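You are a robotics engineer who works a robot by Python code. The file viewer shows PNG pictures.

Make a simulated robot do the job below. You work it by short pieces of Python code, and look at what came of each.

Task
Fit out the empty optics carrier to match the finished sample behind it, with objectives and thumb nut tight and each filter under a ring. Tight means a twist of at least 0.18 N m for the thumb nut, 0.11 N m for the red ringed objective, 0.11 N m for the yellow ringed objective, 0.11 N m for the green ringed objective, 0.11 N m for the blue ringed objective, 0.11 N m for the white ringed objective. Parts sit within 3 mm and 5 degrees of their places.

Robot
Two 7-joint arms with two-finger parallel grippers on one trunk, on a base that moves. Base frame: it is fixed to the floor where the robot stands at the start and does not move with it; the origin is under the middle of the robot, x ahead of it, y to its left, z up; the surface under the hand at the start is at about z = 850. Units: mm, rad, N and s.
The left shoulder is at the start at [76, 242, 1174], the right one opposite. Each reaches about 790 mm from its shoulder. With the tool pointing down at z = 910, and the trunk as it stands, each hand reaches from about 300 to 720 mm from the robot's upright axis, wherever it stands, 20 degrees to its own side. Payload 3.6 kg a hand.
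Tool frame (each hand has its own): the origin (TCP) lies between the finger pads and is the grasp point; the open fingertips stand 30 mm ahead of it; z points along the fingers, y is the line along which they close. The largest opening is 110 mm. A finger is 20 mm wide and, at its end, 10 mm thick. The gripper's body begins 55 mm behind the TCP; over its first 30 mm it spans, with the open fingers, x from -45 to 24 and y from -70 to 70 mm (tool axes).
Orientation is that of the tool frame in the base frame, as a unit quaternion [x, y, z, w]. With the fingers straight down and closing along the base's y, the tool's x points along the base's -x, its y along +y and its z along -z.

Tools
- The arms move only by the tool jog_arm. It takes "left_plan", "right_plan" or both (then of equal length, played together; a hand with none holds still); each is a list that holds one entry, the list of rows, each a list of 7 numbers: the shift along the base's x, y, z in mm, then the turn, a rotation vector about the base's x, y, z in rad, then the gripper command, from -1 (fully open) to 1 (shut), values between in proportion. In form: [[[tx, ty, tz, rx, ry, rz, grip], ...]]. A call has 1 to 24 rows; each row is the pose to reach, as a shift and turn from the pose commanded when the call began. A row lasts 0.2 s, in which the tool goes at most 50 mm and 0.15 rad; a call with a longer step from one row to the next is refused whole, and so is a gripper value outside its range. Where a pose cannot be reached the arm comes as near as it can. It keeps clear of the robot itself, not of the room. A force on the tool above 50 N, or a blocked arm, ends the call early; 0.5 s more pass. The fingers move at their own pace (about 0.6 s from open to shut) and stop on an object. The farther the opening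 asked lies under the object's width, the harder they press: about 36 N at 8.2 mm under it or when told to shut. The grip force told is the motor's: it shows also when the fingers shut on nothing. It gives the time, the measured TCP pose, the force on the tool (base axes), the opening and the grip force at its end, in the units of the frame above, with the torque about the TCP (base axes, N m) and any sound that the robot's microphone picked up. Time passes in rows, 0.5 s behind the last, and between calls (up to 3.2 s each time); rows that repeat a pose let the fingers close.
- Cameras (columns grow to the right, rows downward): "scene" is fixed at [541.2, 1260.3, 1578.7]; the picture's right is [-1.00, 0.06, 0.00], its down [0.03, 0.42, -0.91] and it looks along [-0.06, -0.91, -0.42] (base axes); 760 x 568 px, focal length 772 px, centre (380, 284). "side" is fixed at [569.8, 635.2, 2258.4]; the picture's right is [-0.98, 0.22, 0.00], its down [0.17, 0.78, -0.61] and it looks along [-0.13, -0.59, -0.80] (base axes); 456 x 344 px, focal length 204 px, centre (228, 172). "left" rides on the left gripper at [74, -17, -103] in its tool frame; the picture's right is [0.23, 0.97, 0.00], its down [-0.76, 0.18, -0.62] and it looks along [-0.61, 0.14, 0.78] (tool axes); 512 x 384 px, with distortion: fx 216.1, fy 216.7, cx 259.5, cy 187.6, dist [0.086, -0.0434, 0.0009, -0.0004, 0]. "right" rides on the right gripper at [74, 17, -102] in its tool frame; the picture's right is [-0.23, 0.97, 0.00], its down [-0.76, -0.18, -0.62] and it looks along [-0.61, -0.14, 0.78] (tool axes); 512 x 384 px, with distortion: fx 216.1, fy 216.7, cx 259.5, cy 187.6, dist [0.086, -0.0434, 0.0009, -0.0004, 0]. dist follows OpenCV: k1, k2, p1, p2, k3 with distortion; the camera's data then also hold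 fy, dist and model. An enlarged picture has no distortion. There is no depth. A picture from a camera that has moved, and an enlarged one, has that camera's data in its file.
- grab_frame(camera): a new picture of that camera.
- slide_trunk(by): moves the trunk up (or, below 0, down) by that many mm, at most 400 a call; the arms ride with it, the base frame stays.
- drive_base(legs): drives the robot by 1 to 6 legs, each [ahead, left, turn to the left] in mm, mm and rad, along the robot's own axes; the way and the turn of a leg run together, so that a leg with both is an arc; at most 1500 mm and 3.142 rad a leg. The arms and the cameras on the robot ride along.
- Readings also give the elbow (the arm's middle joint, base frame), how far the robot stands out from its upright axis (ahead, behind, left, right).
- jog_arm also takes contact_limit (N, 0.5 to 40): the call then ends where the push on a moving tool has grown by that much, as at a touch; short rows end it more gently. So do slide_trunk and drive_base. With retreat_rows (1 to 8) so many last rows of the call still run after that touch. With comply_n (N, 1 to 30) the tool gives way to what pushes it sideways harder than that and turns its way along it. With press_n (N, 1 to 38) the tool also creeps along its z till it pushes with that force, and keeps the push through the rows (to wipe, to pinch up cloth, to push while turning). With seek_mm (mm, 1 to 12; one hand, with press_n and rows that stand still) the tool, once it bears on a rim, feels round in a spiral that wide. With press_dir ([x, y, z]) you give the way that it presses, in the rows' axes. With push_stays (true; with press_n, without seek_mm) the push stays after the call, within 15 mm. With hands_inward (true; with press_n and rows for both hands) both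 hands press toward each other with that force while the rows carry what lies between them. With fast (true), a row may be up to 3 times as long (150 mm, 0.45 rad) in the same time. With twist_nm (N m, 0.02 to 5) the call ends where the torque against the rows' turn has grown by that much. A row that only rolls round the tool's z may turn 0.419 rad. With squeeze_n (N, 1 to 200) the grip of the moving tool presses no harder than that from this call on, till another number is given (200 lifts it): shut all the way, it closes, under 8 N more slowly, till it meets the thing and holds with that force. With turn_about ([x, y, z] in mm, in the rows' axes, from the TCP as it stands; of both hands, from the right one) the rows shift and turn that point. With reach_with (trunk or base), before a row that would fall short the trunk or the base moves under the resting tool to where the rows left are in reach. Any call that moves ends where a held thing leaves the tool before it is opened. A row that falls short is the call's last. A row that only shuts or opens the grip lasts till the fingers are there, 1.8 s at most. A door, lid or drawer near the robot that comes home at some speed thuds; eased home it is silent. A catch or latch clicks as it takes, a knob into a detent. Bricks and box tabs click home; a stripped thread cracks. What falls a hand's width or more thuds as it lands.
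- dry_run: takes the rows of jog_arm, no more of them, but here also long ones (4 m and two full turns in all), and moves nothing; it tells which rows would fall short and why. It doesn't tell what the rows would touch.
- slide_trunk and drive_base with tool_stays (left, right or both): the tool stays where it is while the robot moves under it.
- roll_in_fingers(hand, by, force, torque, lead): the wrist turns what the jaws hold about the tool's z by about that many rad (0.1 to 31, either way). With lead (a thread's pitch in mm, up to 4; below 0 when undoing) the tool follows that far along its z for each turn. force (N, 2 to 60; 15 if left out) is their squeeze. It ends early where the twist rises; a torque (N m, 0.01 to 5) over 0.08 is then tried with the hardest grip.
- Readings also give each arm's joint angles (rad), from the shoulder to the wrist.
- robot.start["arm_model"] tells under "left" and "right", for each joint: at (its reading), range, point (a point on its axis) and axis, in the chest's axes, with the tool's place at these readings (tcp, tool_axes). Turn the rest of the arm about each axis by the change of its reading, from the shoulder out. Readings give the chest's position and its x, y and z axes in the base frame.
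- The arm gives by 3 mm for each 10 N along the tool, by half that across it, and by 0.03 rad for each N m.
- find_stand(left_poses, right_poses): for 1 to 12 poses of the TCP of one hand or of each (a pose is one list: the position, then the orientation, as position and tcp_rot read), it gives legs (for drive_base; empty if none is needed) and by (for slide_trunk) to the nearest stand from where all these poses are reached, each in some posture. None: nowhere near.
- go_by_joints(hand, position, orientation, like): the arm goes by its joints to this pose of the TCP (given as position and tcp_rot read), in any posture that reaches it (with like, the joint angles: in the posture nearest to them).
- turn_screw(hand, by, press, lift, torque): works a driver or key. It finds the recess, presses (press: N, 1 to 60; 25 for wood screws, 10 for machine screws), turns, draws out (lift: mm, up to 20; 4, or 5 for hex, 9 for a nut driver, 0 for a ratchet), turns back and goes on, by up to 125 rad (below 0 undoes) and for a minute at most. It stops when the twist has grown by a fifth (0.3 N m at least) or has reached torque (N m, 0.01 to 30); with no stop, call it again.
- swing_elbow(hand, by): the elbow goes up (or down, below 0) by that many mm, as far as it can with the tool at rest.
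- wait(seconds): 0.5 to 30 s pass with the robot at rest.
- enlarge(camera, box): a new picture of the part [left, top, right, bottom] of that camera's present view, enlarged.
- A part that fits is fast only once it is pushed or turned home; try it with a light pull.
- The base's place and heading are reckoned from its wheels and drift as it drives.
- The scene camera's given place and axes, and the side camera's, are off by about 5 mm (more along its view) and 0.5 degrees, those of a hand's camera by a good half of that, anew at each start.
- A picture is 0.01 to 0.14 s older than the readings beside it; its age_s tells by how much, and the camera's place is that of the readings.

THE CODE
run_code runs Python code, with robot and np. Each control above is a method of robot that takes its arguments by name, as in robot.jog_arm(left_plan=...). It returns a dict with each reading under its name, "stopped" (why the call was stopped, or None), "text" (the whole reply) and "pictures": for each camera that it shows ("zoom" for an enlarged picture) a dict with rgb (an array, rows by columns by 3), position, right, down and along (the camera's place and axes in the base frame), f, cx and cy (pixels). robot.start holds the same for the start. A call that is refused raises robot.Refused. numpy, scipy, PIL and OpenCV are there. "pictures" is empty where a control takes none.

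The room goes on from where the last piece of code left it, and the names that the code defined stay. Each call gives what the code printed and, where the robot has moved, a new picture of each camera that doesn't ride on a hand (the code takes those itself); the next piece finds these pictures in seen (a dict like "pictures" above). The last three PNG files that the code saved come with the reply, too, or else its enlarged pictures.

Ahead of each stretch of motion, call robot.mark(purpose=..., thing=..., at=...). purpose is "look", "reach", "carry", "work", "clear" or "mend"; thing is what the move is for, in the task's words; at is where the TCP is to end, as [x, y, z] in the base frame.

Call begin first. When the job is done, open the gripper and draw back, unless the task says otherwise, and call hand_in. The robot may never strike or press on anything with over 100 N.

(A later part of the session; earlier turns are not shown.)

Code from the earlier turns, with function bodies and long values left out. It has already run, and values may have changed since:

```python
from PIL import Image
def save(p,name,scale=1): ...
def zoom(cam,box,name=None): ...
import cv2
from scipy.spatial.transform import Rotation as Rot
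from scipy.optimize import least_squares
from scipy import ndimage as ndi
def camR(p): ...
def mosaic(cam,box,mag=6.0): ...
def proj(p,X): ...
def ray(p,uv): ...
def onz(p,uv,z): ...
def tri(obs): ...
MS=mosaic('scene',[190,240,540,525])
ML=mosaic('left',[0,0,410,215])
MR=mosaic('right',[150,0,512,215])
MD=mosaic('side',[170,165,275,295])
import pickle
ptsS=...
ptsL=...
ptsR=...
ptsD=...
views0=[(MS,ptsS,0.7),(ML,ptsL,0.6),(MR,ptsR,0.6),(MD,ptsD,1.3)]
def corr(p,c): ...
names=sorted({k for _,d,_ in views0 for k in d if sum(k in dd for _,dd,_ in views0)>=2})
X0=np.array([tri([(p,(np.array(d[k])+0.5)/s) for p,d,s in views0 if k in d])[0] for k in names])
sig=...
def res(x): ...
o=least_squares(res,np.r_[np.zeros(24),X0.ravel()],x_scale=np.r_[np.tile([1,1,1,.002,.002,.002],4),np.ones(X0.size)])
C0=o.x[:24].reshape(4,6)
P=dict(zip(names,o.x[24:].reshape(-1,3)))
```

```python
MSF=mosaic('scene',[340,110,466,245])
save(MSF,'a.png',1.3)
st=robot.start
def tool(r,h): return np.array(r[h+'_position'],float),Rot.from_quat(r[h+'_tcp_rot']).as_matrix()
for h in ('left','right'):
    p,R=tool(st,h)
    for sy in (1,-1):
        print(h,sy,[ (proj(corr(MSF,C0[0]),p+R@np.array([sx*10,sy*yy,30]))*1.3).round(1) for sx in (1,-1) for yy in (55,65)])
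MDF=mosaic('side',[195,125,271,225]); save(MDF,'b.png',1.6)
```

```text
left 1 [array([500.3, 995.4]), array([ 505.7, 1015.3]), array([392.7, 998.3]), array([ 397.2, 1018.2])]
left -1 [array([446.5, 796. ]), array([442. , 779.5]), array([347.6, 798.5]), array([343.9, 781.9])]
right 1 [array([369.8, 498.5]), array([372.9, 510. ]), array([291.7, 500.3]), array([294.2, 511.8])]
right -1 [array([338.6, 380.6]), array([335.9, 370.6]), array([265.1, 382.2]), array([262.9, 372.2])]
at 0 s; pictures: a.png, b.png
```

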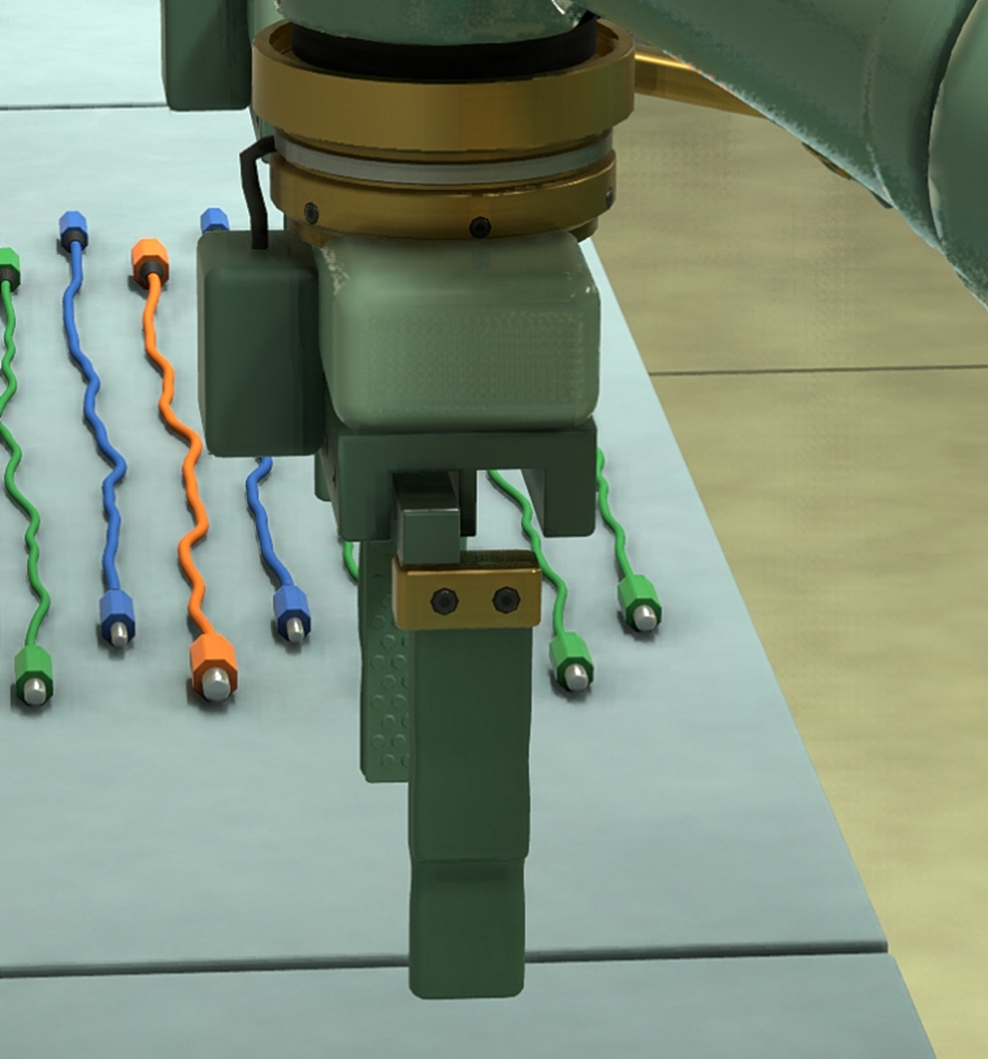

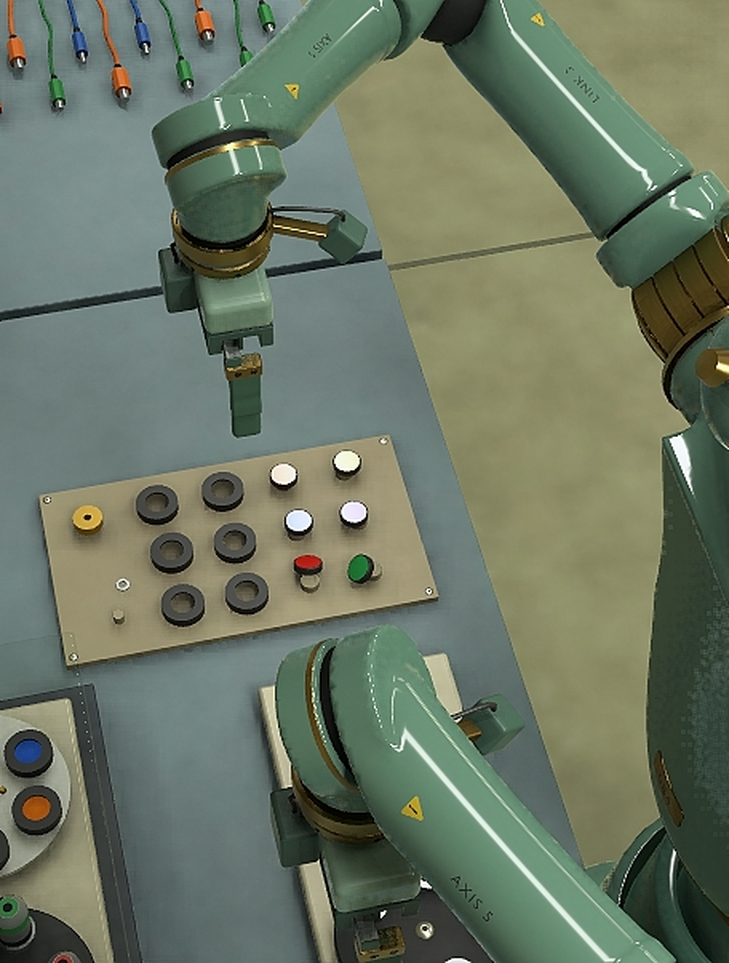

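```python
def rectify(p,o,ex,ey,xr,yr,s=10):
    xs=np.arange(xr[0],xr[1],1/s)+0.5/s; ys=np.arange(yr[0],yr[1],1/s)+0.5/s
    X=np.asarray(o,float)+xs[None,:,None]*np.asarray(ex,float)+ys[:,None,None]*np.asarray(ey,float)
    uv=(proj(p,X)-0.5).astype(np.float32)
    return cv2.remap(p['rgb'],uv[...,0],uv[...,1],cv2.INTER_CUBIC)
ML2=mosaic('left',[20,100,440,270]); MR2=mosaic('right',[80,100,500,260])
ims=[]
for h,M in (('left',ML2),('right',MR2)):
    p,R=tool(st,h); print(h,R.T@(M['position']-p),(camR(M)@R).round(4))
    for sy in (1,-1):
        im=rectify(M,p+R@[0,sy*55,0],R[:,0],R[:,2],(-18,18),(-35,38),10)
        im=np.clip(im.astype(float)*2.2,0,255).astype(np.uint8).copy()
        for x in (-10,0,10): cv2.line(im,(int((x+18)*10),0),(int((x+18)*10),729),(255,0,0),1)
        for z in (0,30): cv2.line(im,(0,int((z+35)*10)),(359,int((z+35)*10)),(255,0,0),1)
        ims.append(im)
Image.fromarray(np.hstack(ims)).save('a.png')
```

```text
left [  74.12  -14.06 -102.22] [[ 0.23  0.97  0.  ]
 [-0.76  0.18 -0.63]
 [-0.61  0.14  0.78]]
right [  75.3    17.3  -102.43] [[-0.23  0.97 -0.  ]
 [-0.76 -0.18 -0.62]
 [-0.61 -0.14  0.78]]
at 0 s; pictures: a.png
```

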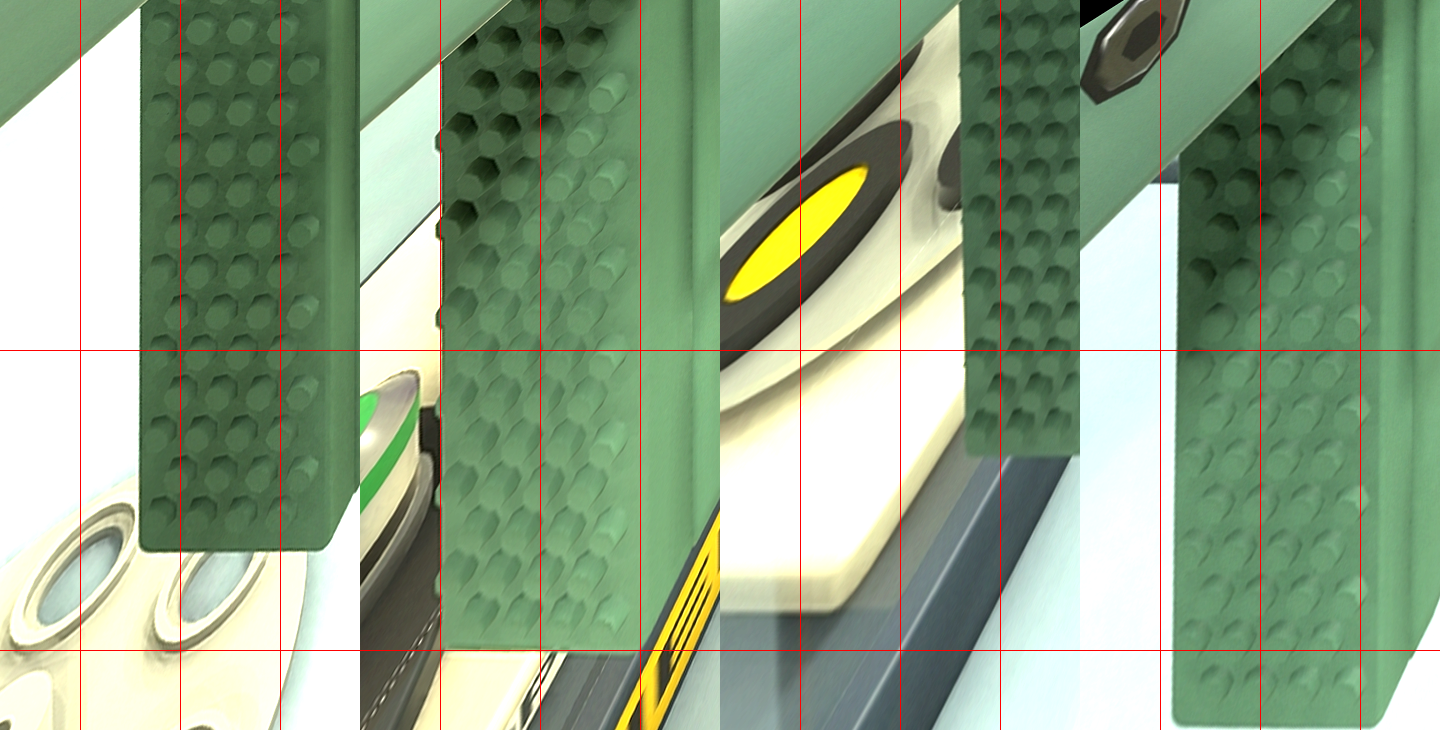

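```python
def samp(p,X,img=None):
    uv=(proj(p,X)-0.5).astype(np.float32)
    if img is None:
        if 'flt' not in p: p['flt']=cv2.GaussianBlur(p['rgb'].astype(np.float32),(0,0),0.7)
        img=p['flt']
    return cv2.remap(img,uv[...,0],uv[...,1],cv2.INTER_CUBIC,borderMode=cv2.BORDER_REPLICATE)
def basis(n):
    n=np.asarray(n,float);n=n/np.linalg.norm(n); ex=np.array([1.,0,0])-n*n[0]; ex/=np.linalg.norm(ex); return ex,np.cross(n,ex),n
def edgescore(V,pol):
    G=np.gradient(V,axis=1)
    if pol==0: return np.linalg.norm(G,axis=2)
    return np.maximum(pol*G.sum(2)/1.73,0)
def fitcirc(p,c,r,n=(0,0,1),pol=0,arc=None,sr=2.0,dr=0.5,fixr=False,na=120,fine=0.45):
    # pol=+1: brighter outside. arc: list of (a0,a1) degrees in base xy. returns centre, radius, rms, inlier share, points
    ex,ey,n=basis(n); c=np.array(c,float)
    a=np.arange(na)*2*np.pi/na
    if arc is not None:
        m=np.zeros(na,bool)
        for a0,a1 in arc: m|=((np.degrees(a)-a0)%360)<=((a1-a0)%360 if a1-a0<360 else 360)
        a=a[m]
    U=np.cos(a)[:,None]*ex+np.sin(a)[:,None]*ey; st_=0.04
    if sr>0:
        W=sr*1.42+dr+0.3; rs=np.arange(max(0.2,r-W),r+W,st_)
        S=edgescore(samp(p,c+U[:,None,:]*rs[None,:,None]),pol); S=np.sqrt(ndi.gaussian_filter1d(S,2,axis=1))
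        g=np.arange(-sr,sr+1e-6,0.1); gr=np.array([0.]) if (fixr or dr==0) else np.arange(-dr,dr+1e-6,0.1)
        DX,DY=np.meshgrid(g,g); DX=DX.ravel();DY=DY.ravel(); b=DX[:,None]*np.cos(a)+DY[:,None]*np.sin(a); cc=(DX**2+DY**2)[:,None]-b*b
        best=(-1,)
        for d in gr:
            rr=b+np.sqrt(np.maximum((r+d)**2-cc,0)); k=np.clip(np.round((rr-rs[0])/st_).astype(int),0,len(rs)-1)
            sc=S[np.arange(len(a))[None,:],k].mean(1); i=sc.argmax()
            if sc[i]>best[0]: best=(sc[i],DX[i],DY[i],d)
        c=c+best[1]*ex+best[2]*ey; r=r+best[3]
    for it in range(3):
        rs=np.arange(r-fine,r+fine+1e-6,0.02); S=ndi.gaussian_filter1d(edgescore(samp(p,c+U[:,None,:]*rs[None,:,None]),pol),2.5,axis=1)
        k=S.argmax(1); ok=(k>1)&(k<len(rs)-2); w=S.max(1); w=np.minimum(w/np.median(w+1e-9),1)*ok
        xy=np.c_[np.cos(a),np.sin(a)]*rs[k][:,None]
        o=least_squares(lambda x:np.r_[w*(np.linalg.norm(xy-x[:2],axis=1)-x[2]),(x[2]-r)*(100 if fixr else 1e-3)],[0,0,r],loss='cauchy',f_scale=0.05)
        pts=c+xy[:,:1]*ex+xy[:,1:]*ey
        c=c+o.x[0]*ex+o.x[1]*ey; r=o.x[2]
    e=np.linalg.norm(xy-o.x[:2],axis=1)-r; inl=(np.abs(e)<0.15)&(w>0.15)
    return dict(c=c,r=r,rms=float(np.sqrt(np.mean(e[inl]**2))) if inl.any() else 9,inl=float(inl.mean()),pts=pts[inl],n=n)
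def circpts(c,r,n=(0,0,1),k=72):
    ex,ey,n=basis(n); a=np.arange(k)*2*np.pi/k; return np.asarray(c,float)+r*(np.cos(a)[:,None]*ex+np.sin(a)[:,None]*ey)
def crop(p,c,half,size=480,circs=(),pts=None,gain=1.0):
    c=np.asarray(c,float); uv=proj(p,c); h=half*p['f']/((c-p['position'])@camR(p)[2]); s=size/(2*h)
    M=np.array([[s,0,size/2-s*uv[0]+0.5*s-0.5],[0,s,size/2-s*uv[1]+0.5*s-0.5]])
    im=cv2.warpAffine(p['rgb'],M,(size,size),flags=cv2.INTER_CUBIC)
    if gain!=1: im=(255*(im/255.)**(1/gain)).astype(np.uint8)
    cols=[(255,0,0),(0,255,255),(255,0,255),(255,255,0),(0,255,0)]
    for i,ci in enumerate(circs):
        q=(proj(p,circpts(*ci))-uv)*s+size/2-0.5
        for x in q: cv2.circle(im,(int(x[0]*16),int(x[1]*16)),12,cols[i%5],-1,cv2.LINE_AA,4)
    if pts is not None:
        for x in (proj(p,np.atleast_2d(pts))-uv)*s+size/2-0.5: cv2.circle(im,(int(x[0]*16),int(x[1]*16)),24,(255,128,0),-1,cv2.LINE_AA,4)
    return im
def sheet(ims,name='a.png',nc=3):
    ims=list(ims)
    while len(ims)%nc and len(ims)>nc: ims.append(np.zeros_like(ims[0]))
    Image.fromarray(np.vstack([np.hstack(ims[i:i+nc]) for i in range(0,len(ims),nc)])).save(name)
def fitline(p,A,B,d,sr=1.5,n=40,pol=0):
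    # edge points near the 3D segment A-B, searched along d; returns 3D points in that plane
    A,B,d=[np.asarray(v,float) for v in (A,B,d)]; t=np.linspace(0,1,n); base=A+t[:,None]*(B-A); rs=np.arange(-sr,sr,0.02)
    S=ndi.gaussian_filter1d(edgescore(samp(p,base[:,None,:]+rs[None,:,None]*d),pol),3,axis=1); k=rs[S.argmax(1)]
    o=least_squares(lambda x:k-x[0]-x[1]*t,[np.median(k),0],loss='cauchy',f_scale=0.04); e=k-o.x[0]-o.x[1]*t; ok=np.abs(e)<0.1
    return (base+k[:,None]*d)[ok],o.x,ok.mean()
FE={}
guess={('left',1):(-4,20),('left',-1):(-9.8,30),('right',1):(6.3,10.5),('right',-1):(-8.5,37.6)}
for h,M in (('left',ML2),('right',MR2)):
    p,R=tool(st,h)
    for sy in (1,-1):
        gx,gz=guess[(h,sy)]
        e1,x1,o1=fitline(M,p+R@[gx,sy*55,gz-3],p+R@[gx,sy*55,gz-48],R[:,0],n=80)
        e2,x2,o2=fitline(M,p+R@[gx+2,sy*55,gz],p+R@[gx+15,sy*55,gz],R[:,2])
        print(h,sy,x1,o1,x2,o2); FE[(h,sy)]=(proj(M,e1),proj(M,e2))
r=robot.wait(seconds=0.5); print(r['text'])
```

```text
left 1 [-0.13  0.14] 1.0 [ 0.28 -0.1 ] 0.875
left -1 [-0.1   0.04] 0.6375 [-0.03  0.4 ] 0.65
right 1 [ 0.22 -0.66] 0.7375 [ 0.26 -0.22] 0.75
right -1 [-0.33  0.6 ] 1.0 [0.16 0.16] 0.925
time: 0.5
left_position: [447.0, 160.1, 1202.8]
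left_tcp_rot: [-0.001, 1.0, -0.001, 0.001]
left_wrist_force: [0.7, 0.6, -0.7]
left_mean force: [-0.21, 0.17, -0.07]
left_torque: [-0.02, 0.02, 0.02]
left_finger_gap: 110.1
left_grip_force: 0.1
left_joint angles: [2.388, 0.621, -1.738, 1.71, 2.859, -2.128, 1.82]
left_elbow: [292.5, 398.5, 1335.2]
right_position: [436.2, -288.6, 1163.4]
right_tcp_rot: [0.0, 1.0, -0.001, -0.001]
right_wrist_force: [0.4, 0.3, -0.6]
right_mean force: [-0.08, 0.0, 0.26]
right_torque: [0.06, 0.04, -0.03]
right_finger_gap: 109.7
right_grip_force: 0.0
right_joint angles: [2.512, 0.962, -1.988, 1.866, -1.798, 2.08, -3.009]
right_elbow: [225.3, -481.5, 1309.2]
trunk travel left (down, up): [-290.0, 473.0]
robot x, y, heading: [0.7, 4.6, -0.0]
stands out: [502.0, 274.0, 468.0, 557.0]
chest position: [57.6, 0.6, 1176.6]
chest axes: [[0.9876, 0.0, -0.1572], [0.0, 1.0, 0.0001], [0.1572, -0.0001, 0.9876]]
at 1 s; pictures: scene, side
```

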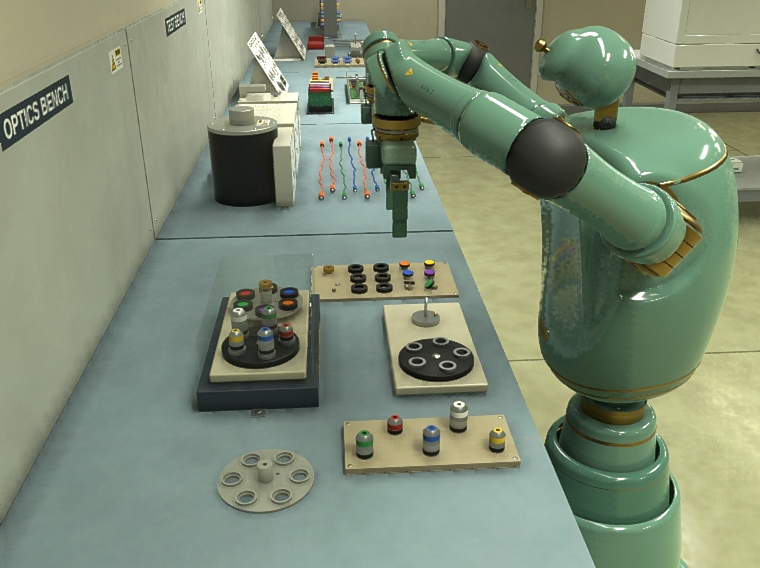

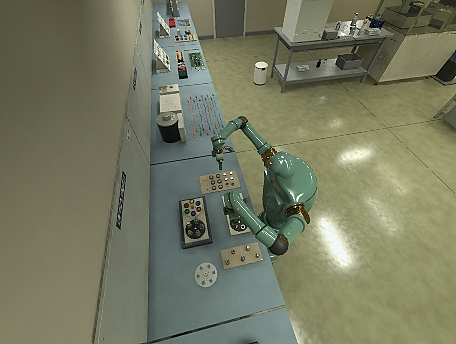

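```python
for h in ('left','right'):
    g=robot.grab_frame(camera=h); q=g['pictures'][h]; print(g.keys() if h=='left' else '')
    p,R=tool(r,h); print(h,q['position'],R.T@(q['position']-p)); print((camR(q)@R).round(4).tolist())
    if h+'_position' in g: print(g[h+'_position'])
print(g['text'])
```

```text
dict_keys(['stopped', 'text', 'taken', 'pictures'])
left [ 372.7  146.2 1304.9] [  74.12  -13.96 -102.22]
[[0.2286, 0.9735, 0.0005], [-0.76, 0.1788, -0.6248], [-0.6084, 0.1424, 0.7808]]

right [ 361.  -271.1 1265.9] [  75.4    17.3  -102.38]
[[-0.228, 0.9737, -0.0033], [-0.7603, -0.1802, -0.6241], [-0.6082, -0.1398, 0.7814]]
taken
at 1 s; pictures: none, as the robot has not moved
```

```python
cS,cL,cR,cD=[corr(M,c) for M,c in zip((MS,ML,MR,MD),C0)]
P['pg']=np.array([348.14,26.94,892.66]);P['pr']=np.array([316.76,70.18,892.66])
spec={}
for k in ('og','orr','ob','ow','oy','sg','sr','sb','sw','sy'): spec[k]=(3.2,1)
spec.update(nut=(2.8,1),washer=(6,0),hub=(3.2,1),idx=(2.8,1),post=(4.5,0))
for k in ('fo','fy','fb','fp'): spec[k]=(11.2,-1)
for k in ('r1','r2','r3','r4','r5','r6'): spec[k]=(19,0)
for k in ('pw','pg','pr','pb','py'): spec[k]=(15,-1)
for k in ('tA','tB','tC','tD','uA','uB','uC','uD'): spec[k]=(3.3,1)
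ims=[]
for k,(rr,pol) in spec.items():
    if k=='tD': continue
    f=fitcirc(cS,P[k],rr,pol=pol,sr=1.5,dr=0.8)
    print(k,f['c'],round(f['r'],2),round(f['rms'],3),round(f['inl'],2))
    ims.append(crop(cS,f['c'],f['r']*1.5,200,[(f['c'],f['r'])],gain=1.3))
sheet(ims,'a.png',7)
```

```text
og [502.79 318.15 905.85] 3.41 0.064 1.0
orr [452.76 262.42 892.88] 3.4 0.067 0.88
ob [403.31 318.48 910.04] 3.44 0.063 0.96
ow [353.35 263.09 912.22] 3.38 0.073 0.88
oy [303.81 318.85 901.29] 3.37 0.057 0.94
sg [656.59  27.32 972.05] 3.39 0.071 0.86
sr [625.1   71.   959.27] 3.42 0.068 0.85
sb [656.98 114.47 976.12] 3.43 0.07 0.77
sw [707.76  43.98 978.03] 3.38 0.077 0.78
sy [707.97  97.55 967.02] 3.37 0.077 0.75
nut [ 550.23 -361.97  877.  ] 3.15 0.077 0.53
washer [ 531.27 -296.2   864.11] 6.05 0.082 0.35
hub [647.57 352.48 884.05] 3.29 0.066 0.98
idx [631.11 343.14 858.48] 2.81 0.072 0.96
post [ 539.72 -259.11  870.65] 4.59 0.082 0.35
fo [ 375.38 -369.54  878.49] 10.92 0.076 0.53
fy [ 318.03 -369.6   879.51] 10.95 0.067 0.54
fb [ 373.13 -318.6   878.29] 10.91 0.082 0.42
fp [ 324.65 -315.4   879.13] 10.89 0.076 0.45
r1 [ 488.71 -367.13  873.17] 18.28 0.078 0.56
r2 [ 430.12 -367.76  873.82] 18.31 0.083 0.57
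r3 [ 484.97 -315.42  872.73] 18.36 0.091 0.48
r4 [ 430.13 -313.75  872.8 ] 18.29 0.079 0.48
r5 [ 485.12 -261.71  872.27] 18.33 0.077 0.45
r6 [ 430.45 -261.99  872.24] 18.3 0.072 0.53
pw [399.07  42.75 892.66] 14.98 0.081 0.6
pg [347.71  26.14 892.66] 14.98 0.077 0.46
pr [316.15  69.72 892.66] 14.96 0.076 0.75
pb [348.2  114.25 893.19] 14.96 0.07 0.78
py [399.31  97.14 892.93] 14.96 0.079 0.84
tA [ 581.89 -398.12  863.24] 3.76 0.088 0.55
tB [ 277.91 -396.27  864.37] 3.71 0.084 0.42
tC [ 278.63 -231.27  864.36] 3.71 0.089 0.49
uA [525.15 237.12 866.54] 3.67 0.081 0.88
uB [525.67 343.06 866.87] 3.62 0.073 0.97
uC [280.57 238.79 867.64] 3.66 0.081 0.78
uD [281.04 344.19 867.59] 3.62 0.076 0.93
at 1 s; pictures: a.png
```

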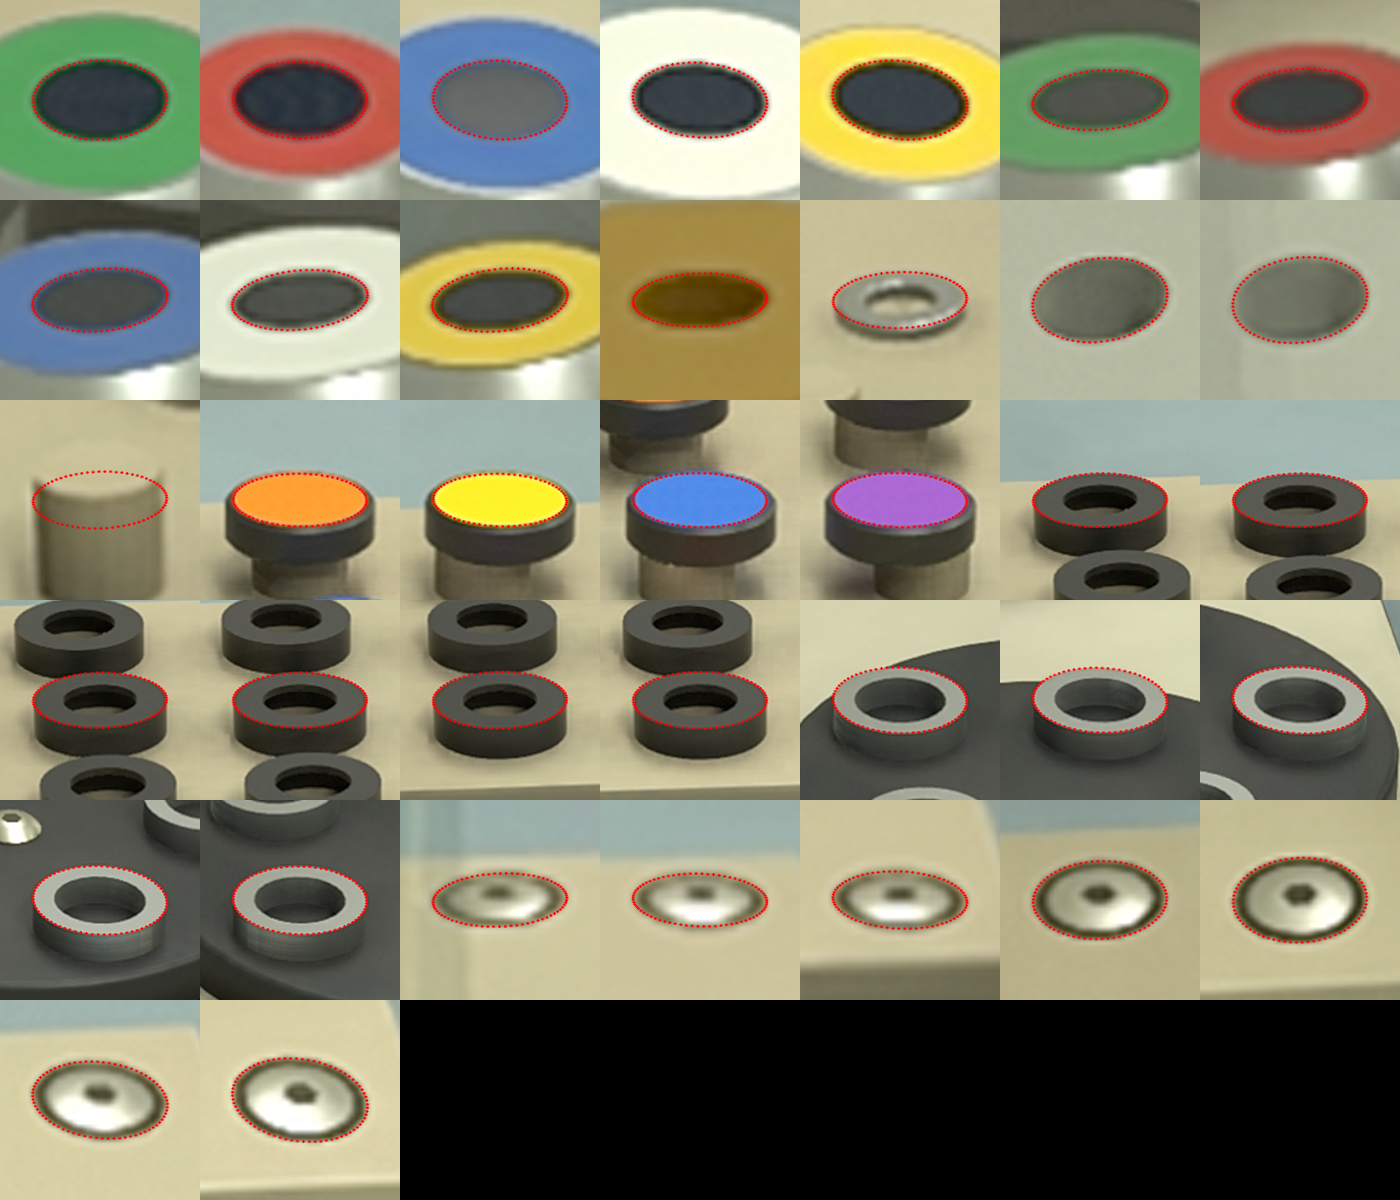

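```python
def flt(p):
    if 'flt' not in p: p['flt']=cv2.GaussianBlur(p['rgb'].astype(np.float32),(0,0),0.7)
    return p['flt']
def sampuv(p,uv):
    uv=(uv-0.5).astype(np.float32); return cv2.remap(flt(p),uv[...,0],uv[...,1],cv2.INTER_CUBIC,borderMode=cv2.BORDER_REPLICATE)
def fitcirc(p,c,r,n=(0,0,1),pol=0,arc=None,sr=2.0,dr=0.4,fixr=False,na=120,fine=2.5,freen=False):
    ex,ey,n=basis(n); c=np.array(c,float); a=np.arange(na)*2*np.pi/na
    if arc is not None:
        m=np.zeros(na,bool)
        for a0,a1 in arc: m|=((np.degrees(a)-a0)%360)<=((a1-a0)%360 if a1-a0<360 else 360)
        a=a[m]
    ca,sa=np.cos(a)[:,None],np.sin(a)[:,None]
    def model(c,r,ex,ey):
        U=ca*ex+sa*ey; q=proj(p,c+r*U); t=proj(p,c+r*U+0.01*(-sa*ex+ca*ey))-q; N=np.c_[t[:,1],-t[:,0]]; N/=np.linalg.norm(N,axis=1,keepdims=True)
        N*=np.sign(((q-proj(p,c))*N).sum(1))[:,None]; return q,N
    k_=p['f']/((c-p['position'])@camR(p)[2])
    if sr>0:
        q,N=model(c,r,ex,ey); s=sr*k_; step=max(0.5,s/25); W=s*1.42+dr*k_+3; ds=np.arange(-W,W,0.25)
        g=np.arange(-s,s+1e-6,step); DX,DY=[v.ravel() for v in np.meshgrid(g,g)]
        img=flt(p); x0,y0=np.floor(q.min(0)-W-4).astype(int); x1,y1=np.ceil(q.max(0)+W+4).astype(int)
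        yy,xx=np.mgrid[y0:y1,x0:x1]; sub=sampuv(p,np.stack([xx+.5,yy+.5],-1)); sub=cv2.GaussianBlur(sub,(0,0),max(0.6,step*0.7))
        gy,gx=np.gradient(sub,axis=(0,1)); best=(-1,)
        for d in ([0.] if (fixr or dr==0) else np.linspace(-dr,dr,int(2*dr*k_/max(step,0.7))+3)):
            q,N=model(c,r+d,ex,ey); mx=(q[None,:,0]+DX[:,None]-0.5-x0).astype(np.float32); my=(q[None,:,1]+DY[:,None]-0.5-y0).astype(np.float32)
            G=cv2.remap(gx,mx,my,cv2.INTER_LINEAR)*N[None,:,:1]+cv2.remap(gy,mx,my,cv2.INTER_LINEAR)*N[None,:,1:]
            sc=np.sqrt(np.linalg.norm(G,axis=2) if pol==0 else np.maximum(pol*G.sum(2),0)).mean(1); i=sc.argmax()
            if sc[i]>best[0]: best=(sc[i],DX[i],DY[i],d)
        d_=ray(p,proj(p,c)+np.array(best[1:3])); c=p['position']+d_*((c-p['position'])@n)/(d_@n); r=r+best[3]
    for it in range(3):
        q,N=model(c,r,ex,ey); ds=np.arange(-fine,fine+1e-6,0.1)
        S=ndi.gaussian_filter1d(edgescore(sampuv(p,q[:,None,:]+ds[None,:,None]*N[:,None,:]),pol),5,axis=1)
        k=S.argmax(1); ok=(k>1)&(k<len(ds)-2); w=S.max(1); w=np.minimum(w/(np.median(w)+1e-9),1)*ok; E=q+ds[k][:,None]*N
        def upd(x):
            if freen:
                Rn=Rot.from_rotvec(x[3]*ex+x[4]*ey).as_matrix(); return c+x[0]*ex+x[1]*ey,x[2],Rn@ex,Rn@ey
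            return c+x[0]*ex+x[1]*ey,x[2],ex,ey
        def rs_(x):
            c2,r2,e1,e2=upd(x); return ((E-proj(p,c2+r2*(ca*e1+sa*e2)))*N).sum(1)
        o=least_squares(lambda x:np.r_[w*rs_(x),(x[2]-r)*(300 if fixr else 1e-3)],[0,0,r]+([0,0] if freen else []),loss='cauchy',f_scale=0.35)
        e=rs_(o.x); c,r,ex,ey=upd(o.x); n=np.cross(ex,ey)
    inl=(np.abs(e)<0.8)&(w>0.15)
    return dict(c=c,r=r,rms=float(np.sqrt(np.mean(e[inl]**2))) if inl.any() else 9,inl=float(inl.mean()),E=E[inl],n=n,uv=proj(p,c),rho=r/((c-p['position'])@camR(p)[2]))
for M in (MS,ML,MR,MD): flt(M)
cS,cL,cR,cD=[corr(M,c) for M,c in zip((MS,ML,MR,MD),C0)]
spec={}
for k in ('og','orr','ob','ow','oy','sg','sr','sb','sw','sy'): spec[k]=(3.4,1)
spec.update(nut=(3.15,1),hub=(3.3,1),idx=(2.8,1))
for k in ('fo','fy','fb','fp'): spec[k]=(11,-1)
for k in ('r1','r2','r3','r4','r5','r6'): spec[k]=(18.3,0)
for k in ('pw','pg','pr','pb','py'): spec[k]=(15,-1)
for k in ('tA','tB','tC','tD','uA','uB','uC','uD'): spec[k]=(3.6,1)
OBS0=[]
for nm,q,d in (('S',cS,ptsS),('L',cL,ptsL),('R',cR,ptsR),('D',cD,ptsD)):
    ob={}; ims=[]
    for k,(rr,pol) in spec.items():
        if k not in d and not (nm=='D' and k[0]=='r'): continue
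        if nm=='D' and k[0] in 'tu': continue
        f=fitcirc(q,P[k],rr,pol=pol,sr=1.2,dr=0.2)
        if f['inl']>0.6: ob[k]=f
        ims.append(crop(q,f['c'],f['r']*1.5,140,[(f['c'],f['r'])],gain=1.3))
        if f['inl']<0.85: print(nm,k,f['c']-P[k],round(f['r'],2),round(f['rms'],2),round(f['inl'],2))
    OBS0.append(ob)
    if nm!='S': sheet(ims,nm+'.png',9)
```

```text
S pw [-0.75 -2.2   0.  ] 14.95 0.15 0.8
S pg [-0.44 -0.74 -0.  ] 14.94 0.14 0.63
S tB [-0.19 -0.54  0.  ] 3.69 0.3 0.83
L pw [-0.07 -0.01  0.  ] 14.93 0.13 0.77
R fb [ 0.52 -0.29  0.  ] 11.5 0.17 0.68
R r1 [ 0.99 -0.49  0.  ] 18.19 0.16 0.75
R r2 [ 0.82 -0.87  0.  ] 18.18 0.2 0.73
R r4 [ 0.83 -0.15  0.  ] 18.22 0.22 0.74
R r6 [0.8  0.05 0.  ] 18.27 0.21 0.8
D orr [ 0.1   0.18 -0.  ] 3.25 0.08 0.69
D ob [-0.16  0.26 -0.  ] 6.83 0.15 0.82
D oy [ 0.76  0.87 -0.  ] 4.74 0.32 0.83
D r1 [ 0.71 -0.33  0.  ] 18.37 0.15 0.8
D r2 [ 0.34 -0.24  0.  ] 18.42 0.17 0.79
D r3 [ 0.51 -0.07  0.  ] 18.44 0.19 0.81
D r4 [0.06 0.32 0.  ] 18.33 0.16 0.82
D r5 [0.34 0.17 0.  ] 18.38 0.16 0.8
D r6 [-0.12  0.44 -0.  ] 18.42 0.16 0.78
at 1 s; pictures: L.png, R.png, D.png
```

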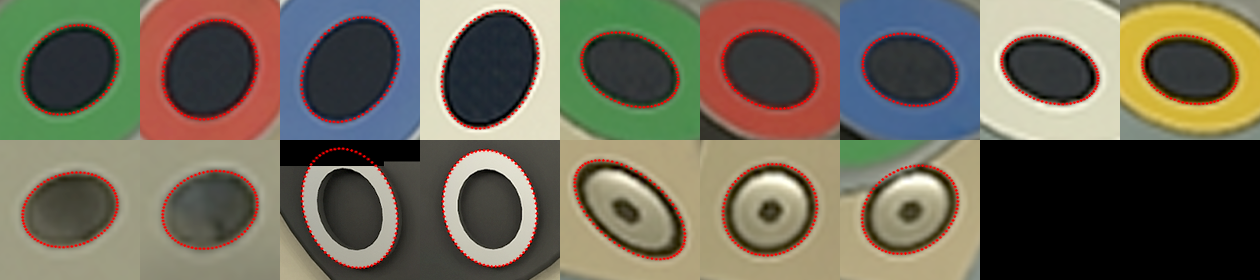

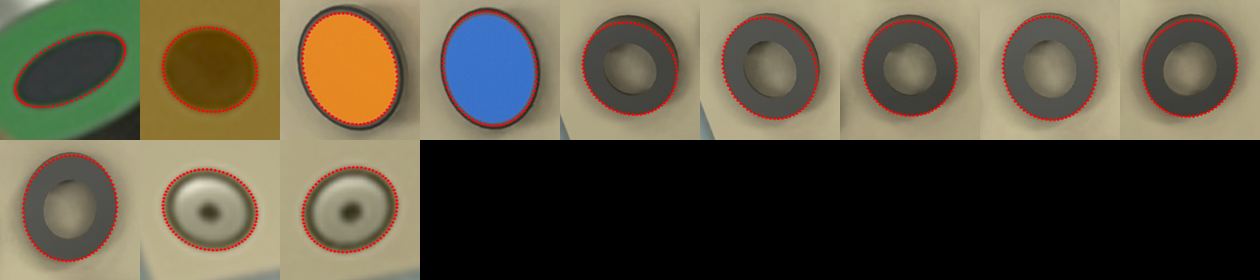

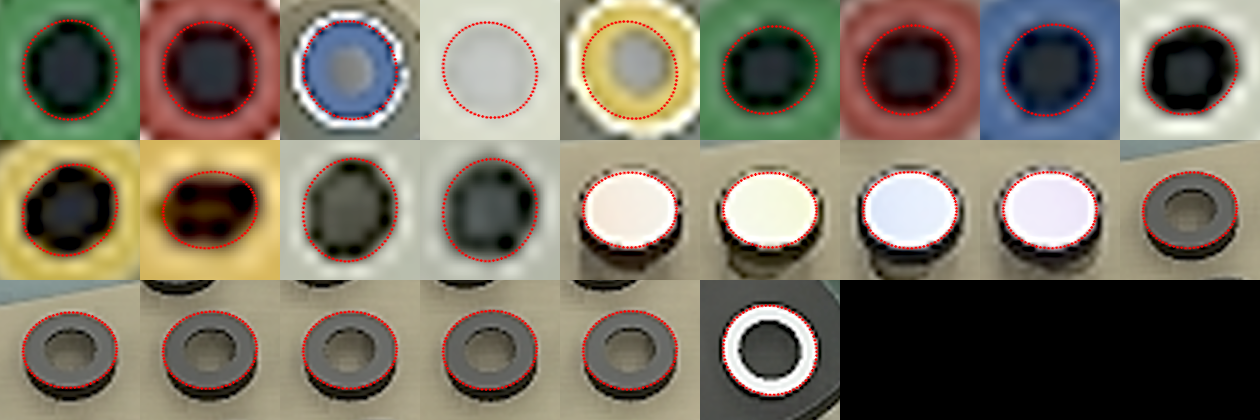

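```python
TG={'left':np.array([74.12,-14.0,-102.22]),'right':np.array([75.35,17.3,-102.4])}
def orth(R): u,s,vt=np.linalg.svd(R); return u@vt
RG={h:orth(camR(M)@tool(st,h)[1]+camR(robot.grab_frame(camera=h)['pictures'][h])@tool(r,h)[1]) for h,M in (('left',ML),('right',MR))}
def toolof(p,h):
    Rt=camR(p).T@RG[h]; return p['position']-Rt@TG[h],Rt
def lite(p): return {k:p[k] for k in ('position','right','down','along','f','cx','cy')}
def setcam(p,pos,R):
    q=dict(p); q['position']=pos; q['right'],q['down'],q['along']=R; return q
def handcam(p,h,c,n=np.zeros(6)):
    pt,Rt=toolof(p,h); pt=pt+n[:3]; Rt=Rot.from_rotvec(n[3:]).as_matrix()@Rt
    q=setcam(p,pt+Rt@(TG[h]+RG[h].T@c[:3]),Rot.from_rotvec(c[3:]).as_matrix()@RG[h]@Rt.T); q['pt']=pt; q['Rt']=Rt; return q
def toolcam(p,h,c):
    return setcam(p,TG[h]+RG[h].T@c[:3],Rot.from_rotvec(c[3:]).as_matrix()@RG[h])
def lineres(q,A,B,uv):
    a,b=proj(q,np.array([A,B])); n=np.array([b[1]-a[1],a[0]-b[0]]); n/=np.linalg.norm(n); return (uv-a)@n
def ends(uv):
    m=uv.mean(0); d=np.linalg.svd(uv-m)[2][0]; t=(uv-m)@d; return np.array([m+d*t.min()*0.8,m+d*t.max()*0.8])
VIEWS=[]
for (M,ob) in zip((MS,ML,MR,MD),OBS0):
    o_={k:(f['uv'],0.35) for k,f in ob.items()}
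    if M is MD: o_.pop('oy',0);o_.pop('ob',0)
    if M is MR:
        for k in o_:
            if k[0]=='r' or k=='fb': o_[k]=(o_[k][0],0.8)
    VIEWS.append(dict(p=lite(M),cam=M['cam'],obs=o_))
FING=[]  # (hand, lite picture, gap, sy, side-edge uv, tip-edge uv)
for h,M in (('left',ML2),('right',MR2)):
    for sy in (1,-1): FING.append((h,lite(M),st[h+'_finger_gap'],sy,ends(FE[(h,sy)][0]),ends(FE[(h,sy)][1])))
# fingers seen by the scene camera: (view index of hand, picture, kind, A, B (tool, symbolic), uv)
EXT=[]
EXT.append((1,lite(MSF),'scene',110.1,-1,'side',np.array([[361.0,700],[361.0,760]])/1.3))
EXT.append((1,lite(MSF),'scene',110.1,-1,'tip',np.array([[372,782.0],[400,781.3]])/1.3))
GROUPS=[['r1','r2','r3','r4','r5','r6'],['fo','fy','fb','fp'],['pw','pg','pr','pb','py'],['tA','tB','tC','tD'],['uA','uB','uC','uD']]
LM={k:P[k].copy() for k in spec}
CAL=dict(scene=C0[0].copy(),left=C0[1].copy(),right=C0[2].copy(),side=C0[3].copy(),w=9.8,e=0.5)
sig={'scene':[4,4,7,.007,.007,.007],'side':[4,4,7,.007,.007,.007],'left':[3,3,4,.005,.005,.005],'right':[3,3,4,.005,.005,.005]}
SN=np.array([.35,.35,.35,.0012,.0012,.0012])
EXTRA=[]
def BA(verbose=True):
    ks=[k for k in LM if any(k in v['obs'] for v in VIEWS)]; ix={k:i for i,k in enumerate(ks)}; hv=[i for i,v in enumerate(VIEWS) if v['cam'] in TG]
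    cams=['scene','left','right','side']
    x0=np.r_[np.concatenate([CAL[c] for c in cams]),CAL['w'],CAL['e'],np.concatenate([VIEWS[i].get('n',np.zeros(6)) for i in hv]),np.concatenate([LM[k] for k in ks])]
    nb=26+6*len(hv); L0=np.array([LM[k] for k in ks])
    def res(x,tag=False):
        C=dict(zip(cams,x[:24].reshape(4,6))); w,e=x[24:26]; N=dict(zip(hv,x[26:nb].reshape(-1,6))); X=x[nb:].reshape(-1,3); R=[];Q={};T=[]
        def add(t,v): v=np.atleast_1d(v).ravel(); R.append(v); T.append((t,v))
        for c in cams: add('prior '+c,C[c]/sig[c])
        add('we',[(w-10)/0.5,(e-0.5)/0.5])
        for i,v in enumerate(VIEWS):
            q=handcam(v['p'],v['cam'],C[v['cam']],N[i]) if i in N else corr(v['p'],C[v['cam']]); Q[i]=q
            if i in N: add('noise%d'%i,N[i]/SN)
            kk=list(v['obs'])
            if kk:
                d=(proj(q,X[[ix[k] for k in kk]])-np.array([v['obs'][k][0] for k in kk]))/np.array([v['obs'][k][1] for k in kk])[:,None]
                if tag:
                    for k,dd in zip(kk,d): add('v%d %s'%(i,k),dd)
                else: add('',d)
        for j,(h,p,g,sy,e1,e2) in enumerate(FING):
            q=toolcam(p,h,C[h]); y=sy*(g/2+e)
            if e1 is not None: add('fing%d side'%j,lineres(q,[-w,y,30],[-w,y,-20],e1)/1.0)
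            if e2 is not None: add('fing%d tip'%j,lineres(q,[-w,y,30],[w,y,30],e2)/1.0)
        for j,(i,p,cam,g,sy,kind,uv) in enumerate(EXT):
            q=corr(p,C[cam]); y=sy*(g/2+e); A,B={'side':([-w,y,30],[-w,y,0]),'side+':([w,y,30],[w,y,0]),'tip':([-w,y,30],[w,y,30])}[kind]
            add('ext%d'%j,lineres(q,Q[i]['pt']+Q[i]['Rt']@A,Q[i]['pt']+Q[i]['Rt']@B,uv)/1.0)
        for g in GROUPS:
            z=X[[ix[k] for k in g if k in ix],2]
            if len(z)>1: add('grp '+g[0],(z-z.mean())/0.08)
        for fn in EXTRA: add('extra',fn({k:X[i] for k,i in ix.items()}))
        add('weak',(X-L0)/30)
        return (T,Q) if tag else np.concatenate(R)
    sc=np.r_[np.tile([1,1,1,.003,.003,.003],4),1,1,np.tile([1,1,1,.003,.003,.003],len(hv)),np.ones(3*len(ks))]
    o=least_squares(res,x0,x_scale=sc,loss='soft_l1',f_scale=2.0,max_nfev=25); x=o.x
    for c,v in zip(cams,x[:24].reshape(4,6)): CAL[c]=v
    CAL['w'],CAL['e']=x[24:26]
    for i,n in zip(hv,x[26:nb].reshape(-1,6)): VIEWS[i]['n']=n
    for k,v in zip(ks,x[nb:].reshape(-1,3)): LM[k]=v
    T,Q=res(x,True)
    if verbose:
        print('rms',np.sqrt(np.mean(o.fun**2)).round(2),'w,e',x[24:26])
        for c in cams: print(c,CAL[c]*[1,1,1,57.3,57.3,57.3])
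        for i in hv: print('n',i,VIEWS[i]['n']*[1,1,1,57.3,57.3,57.3])
        print([(t,v.round(1).tolist()) for t,v in T if np.abs(v).max()>2.5])
BA()
for k in LM: print(k,LM[k])
```

```text
rms 0.3 w,e [9.5  0.92]
scene [ 2.99 -1.55 -0.41  0.03 -0.   -0.4 ]
left [-3.57 -1.19  4.09 -0.1  -0.34  0.19]
right [-2.79  4.93  4.95 -0.25  0.3   0.51]
side [ 0.09  4.16 -5.53 -0.11  0.14  0.06]
n 1 [-0.01 -0.07  0.09  0.    0.    0.04]
n 2 [-0.26  0.07 -0.07  0.01  0.04 -0.  ]
[]
og [505.12 316.6  900.72]
orr [455.16 260.51 887.7 ]
ob [405.15 316.65 904.73]
ow [355.1  260.56 906.7 ]
oy [306.09 320.43 898.45]
sg [660.92  24.8  967.87]
sr [629.16  68.47 954.83]
sb [660.92 112.28 971.84]
sw [712.34  41.51 973.83]
sy [712.34  95.51 962.8 ]
nut [ 556.18 -367.12  872.18]
hub [650.6  351.61 879.11]
idx [634.13 342.12 853.31]
fo [ 380.34 -376.15  872.93]
fy [ 322.42 -378.15  872.95]
fb [ 377.82 -324.11  872.95]
fp [ 328.96 -322.68  872.95]
r1 [ 494.31 -373.94  867.52]
r2 [ 435.35 -375.97  867.52]
r3 [ 490.32 -320.91  867.52]
r4 [ 435.21 -319.42  867.51]
r5 [ 490.28 -265.93  867.51]
r6 [ 435.32 -265.93  867.51]
pw [402.39  41.28 888.39]
pg [350.98  24.62 888.39]
pr [319.16  68.37 888.39]
pb [350.93 112.18 888.39]
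py [402.39  95.38 888.39]
tA [ 588.2  -403.82  858.25]
tB [ 282.42 -403.82  858.25]
tC [ 282.42 -237.53  858.25]
tD [ 587.87 -237.92  858.25]
uA [528.11 235.52 861.49]
uB [528.08 341.62 861.48]
uC [282.19 235.54 861.49]
uD [282.17 341.65 861.49]
at 1 s; pictures: none, as the robot has not moved
```

```python
def recal():
    global cS,cL,cR,cD
    cS=corr(MS,CAL['scene']); cD=corr(MD,CAL['side']); cL=handcam(ML,'left',CAL['left'],VIEWS[1]['n']); cR=handcam(MR,'right',CAL['right'],VIEWS[2]['n'])
recal()
def multi(views,c,r,**kw):
    fs=[fitcirc(q,c,r,**kw) for q in views]
    X,e=tri([(q,f['uv']) for q,f in zip(views,fs)])
    rr=[f['rho']*((X-q['position'])@camR(q)[2]) for q,f in zip(views,fs)]
    return X,np.array(rr),np.array(e),[round(f['inl'],2) for f in fs]
def S_(u,v): return (np.array([u,v])+.5)/.7
def D_(u,v): return (np.array([u,v])+.5)/1.3
def L_(u,v): return (np.array([u,v])+.5)/.6
X,_=tri([(cS,S_(318,178)),(cD,D_(171,313))]); print('sample nut',X,multi([cS,cD],X,3.1,pol=1,sr=1))
X,_=tri([(cS,S_(365,253)),(cD,D_(196,329))]); print('sample pin',X)
for nm,s,d in (('blue',(418,216),(217,298)),('orange',(413,263),(224,343)),('red',(234,222),(127,315)),('green',(223,268),(131,362))):
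    X,_=tri([(cS,S_(*s)),(cD,D_(*d))]); print(nm,X,multi([cS,cD],X,18.3,sr=2.5))
print('hubtop',multi([cS,cL],LM['hub'],11,sr=1,dr=1))
PK=[]
for s,l in (((396,918),(1222,611)),((257,925),(1148,630)),((176,1006),(1123,688)),((237,1085),(1166,726)),((385,1078),(1236,711))):
    X,_=tri([(cS,S_(*s)),(cL,L_(*l))]); a=multi([cS,cL],X,15,sr=1.2,dr=0.6); b=multi([cS,cL],a[0],12.8,sr=0.5,dr=0.5); print(a,b); PK.append(a[0])
print('wheel',multi([cS,cL],np.r_[LM['hub'][:2],853.3],68,sr=1,dr=2,arc=[(150,390)]))
sheet([crop(cS,PK[0],22,480,[(PK[0],15),(PK[0],12.8)]),crop(cL,PK[0],22,480,[(PK[0],15),(PK[0],12.8)])],'a.png',2)
```

```text
sample nut [674.59 -90.8  965.64] (array([675.13, -91.07, 965.42]), array([3.28, 3.24]), array([0., 0.]), [1.0, 0.72])
sample pin [656.3  -90.99 927.07]
blue [ 632.82 -115.63  933.31] (array([ 632.72, -115.61,  933.49]), array([18.43, 18.54]), array([0.01, 0.01]), [0.91, 0.75])
orange [632.8  -68.28 932.23] (array([632.73, -66.47, 933.57]), array([18.46, 18.59]), array([0.02, 0.02]), [0.91, 0.67])
red [ 717.34 -115.83  933.25] (array([ 717.56, -115.64,  933.53]), array([18.42, 18.51]), array([0., 0.]), [0.88, 0.76])
green [717.89 -66.59 933.77] (array([717.55, -66.54, 933.54]), array([18.45, 18.56]), array([0.01, 0.01]), [0.82, 0.72])
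hubtop (array([650.58, 351.62, 879.11]), array([10.98, 10.96]), array([0.01, 0.01]), [0.98, 0.97])
(array([608.92, 340.83, 873.5 ]), array([15.73, 14.69]), array([1.27, 1.27]), [0.28, 0.33]) (array([609.51, 340.78, 873.84]), array([13.25, 11.96]), array([0.36, 0.36]), [0.33, 0.36])
(array([655.68, 312.36, 845.48]), array([15.34, 15.01]), array([0.42, 0.42]), [0.36, 0.36]) (array([655.04, 312.29, 845.96]), array([13.3 , 12.18]), array([0.04, 0.04]), [0.26, 0.42])
(array([699.39, 319.3 , 826.83]), array([14.35, 14.94]), array([2.14, 2.14]), [0.32, 0.46]) (array([699.86, 318.72, 825.39]), array([12.02, 13.18]), array([0.63, 0.63]), [0.29, 0.35])
(array([692.66, 359.46, 839.41]), array([15.36, 15.5 ]), array([1.33, 1.33]), [0.35, 0.29]) (array([692.3 , 359.12, 838.46]), array([12.47, 12.05]), array([0.11, 0.11]), [0.41, 0.3])
(array([642.91, 389.09, 865.56]), array([14.52, 14.42]), array([0.05, 0.05]), [0.28, 0.28]) (array([642.73, 388.93, 864.52]), array([13.42, 12.25]), array([0.02, 0.02]), [0.33, 0.33])
wheel (array([650.56, 351.63, 853.31]), array([69.98, 69.96]), array([0.06, 0.06]), [0.99, 1.0])
at 1 s; pictures: a.png
```

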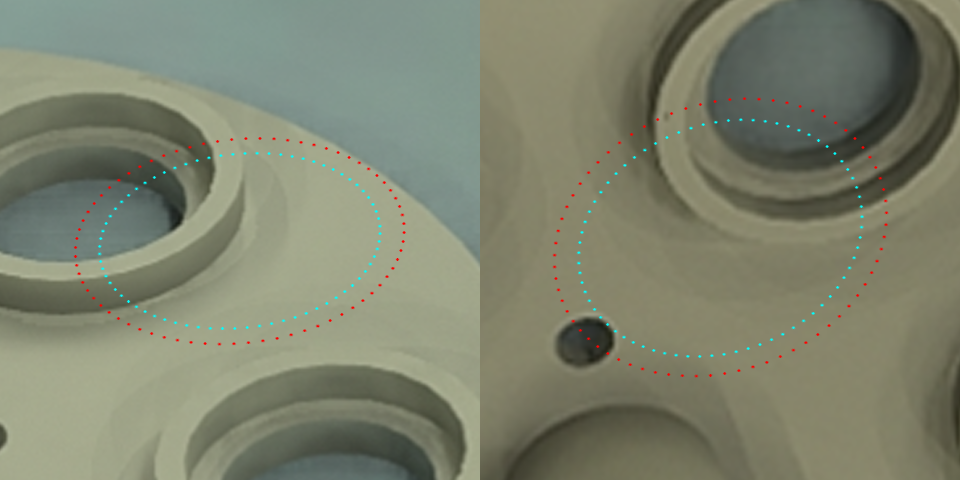

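```python
W0=LM['hub'][:2]; PK=[]
for a in (180,240,300,0,60,120):
    X=np.r_[W0+49*np.array([np.cos(np.radians(a)),np.sin(np.radians(a))]),857.5]
    b=multi([cS,cL],X,12.9,sr=1.0,dr=0.4,pol=1); c=multi([cS,cL],b[0],15.2,sr=0.3,dr=0.5); PK.append(b[0]); d=b[0][:2]-W0
    print(a,b,c[1],np.hypot(*d).round(2),np.degrees(np.arctan2(d[1],d[0])).round(2))
SP=np.array([675.13-310,-91.07-0.1])
X=PK[1]
ims=[crop(cS,X,20,480,[(X,12.9),(X-[0,0,4],12.9),(X-[0,0,4],10.5),(X-[0,0,4.2],15.3)]),crop(cL,X,20,480,[(X,12.9),(X-[0,0,4],12.9),(X-[0,0,4],10.5)])]
for nm,uv in dict(top=(996,243),thr=(995.5,268),base=(994.5,321),pintop=(1035,308),pinbase=(1035,322)).items():
    d=ray(cS,S_(*uv)); print(nm,cS['position']+d*(SP[1]-cS['position'][1])/d[1])
ims.append(crop(cS,np.r_[SP,895],40,480,[(np.r_[SP,878],30),(np.r_[SP,920],3)]))
sheet(ims,'a.png',3)
```

```text
180 (array([601.57, 351.74, 857.38]), array([12.8 , 12.74]), array([0.03, 0.03]), [0.96, 0.88]) [15.45 15.47] 49.04 179.86
240 (array([626.06, 309.24, 857.38]), array([12.8 , 12.75]), array([0.04, 0.04]), [0.97, 0.87]) [15.45 15.44] 48.97 -120.08
300 (array([675.04, 309.17, 857.33]), array([12.81, 12.75]), array([0.07, 0.07]), [0.97, 0.93]) [15.48 15.44] 48.97 -60.07
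0 (array([699.54, 351.59, 857.29]), array([12.79, 12.76]), array([0.07, 0.07]), [0.96, 0.93]) [15.44 15.42] 48.94 -0.03
60 (array([675.07, 394.03, 857.27]), array([12.81, 12.78]), array([0.05, 0.05]), [0.97, 0.95]) [15.46 15.41] 48.97 60.02
120 (array([626.14, 393.99, 857.25]), array([12.81, 12.68]), array([0.01, 0.01]), [0.97, 0.53]) [15.46 15.33] 48.93 120.0
top [365.37 -91.17 921.23]
thr [365.36 -91.17 908.3 ]
base [365.31 -91.17 880.59]
pintop [346.35 -91.17 886.69]
pinbase [346.17 -91.17 879.31]
at 1 s; pictures: a.png
```

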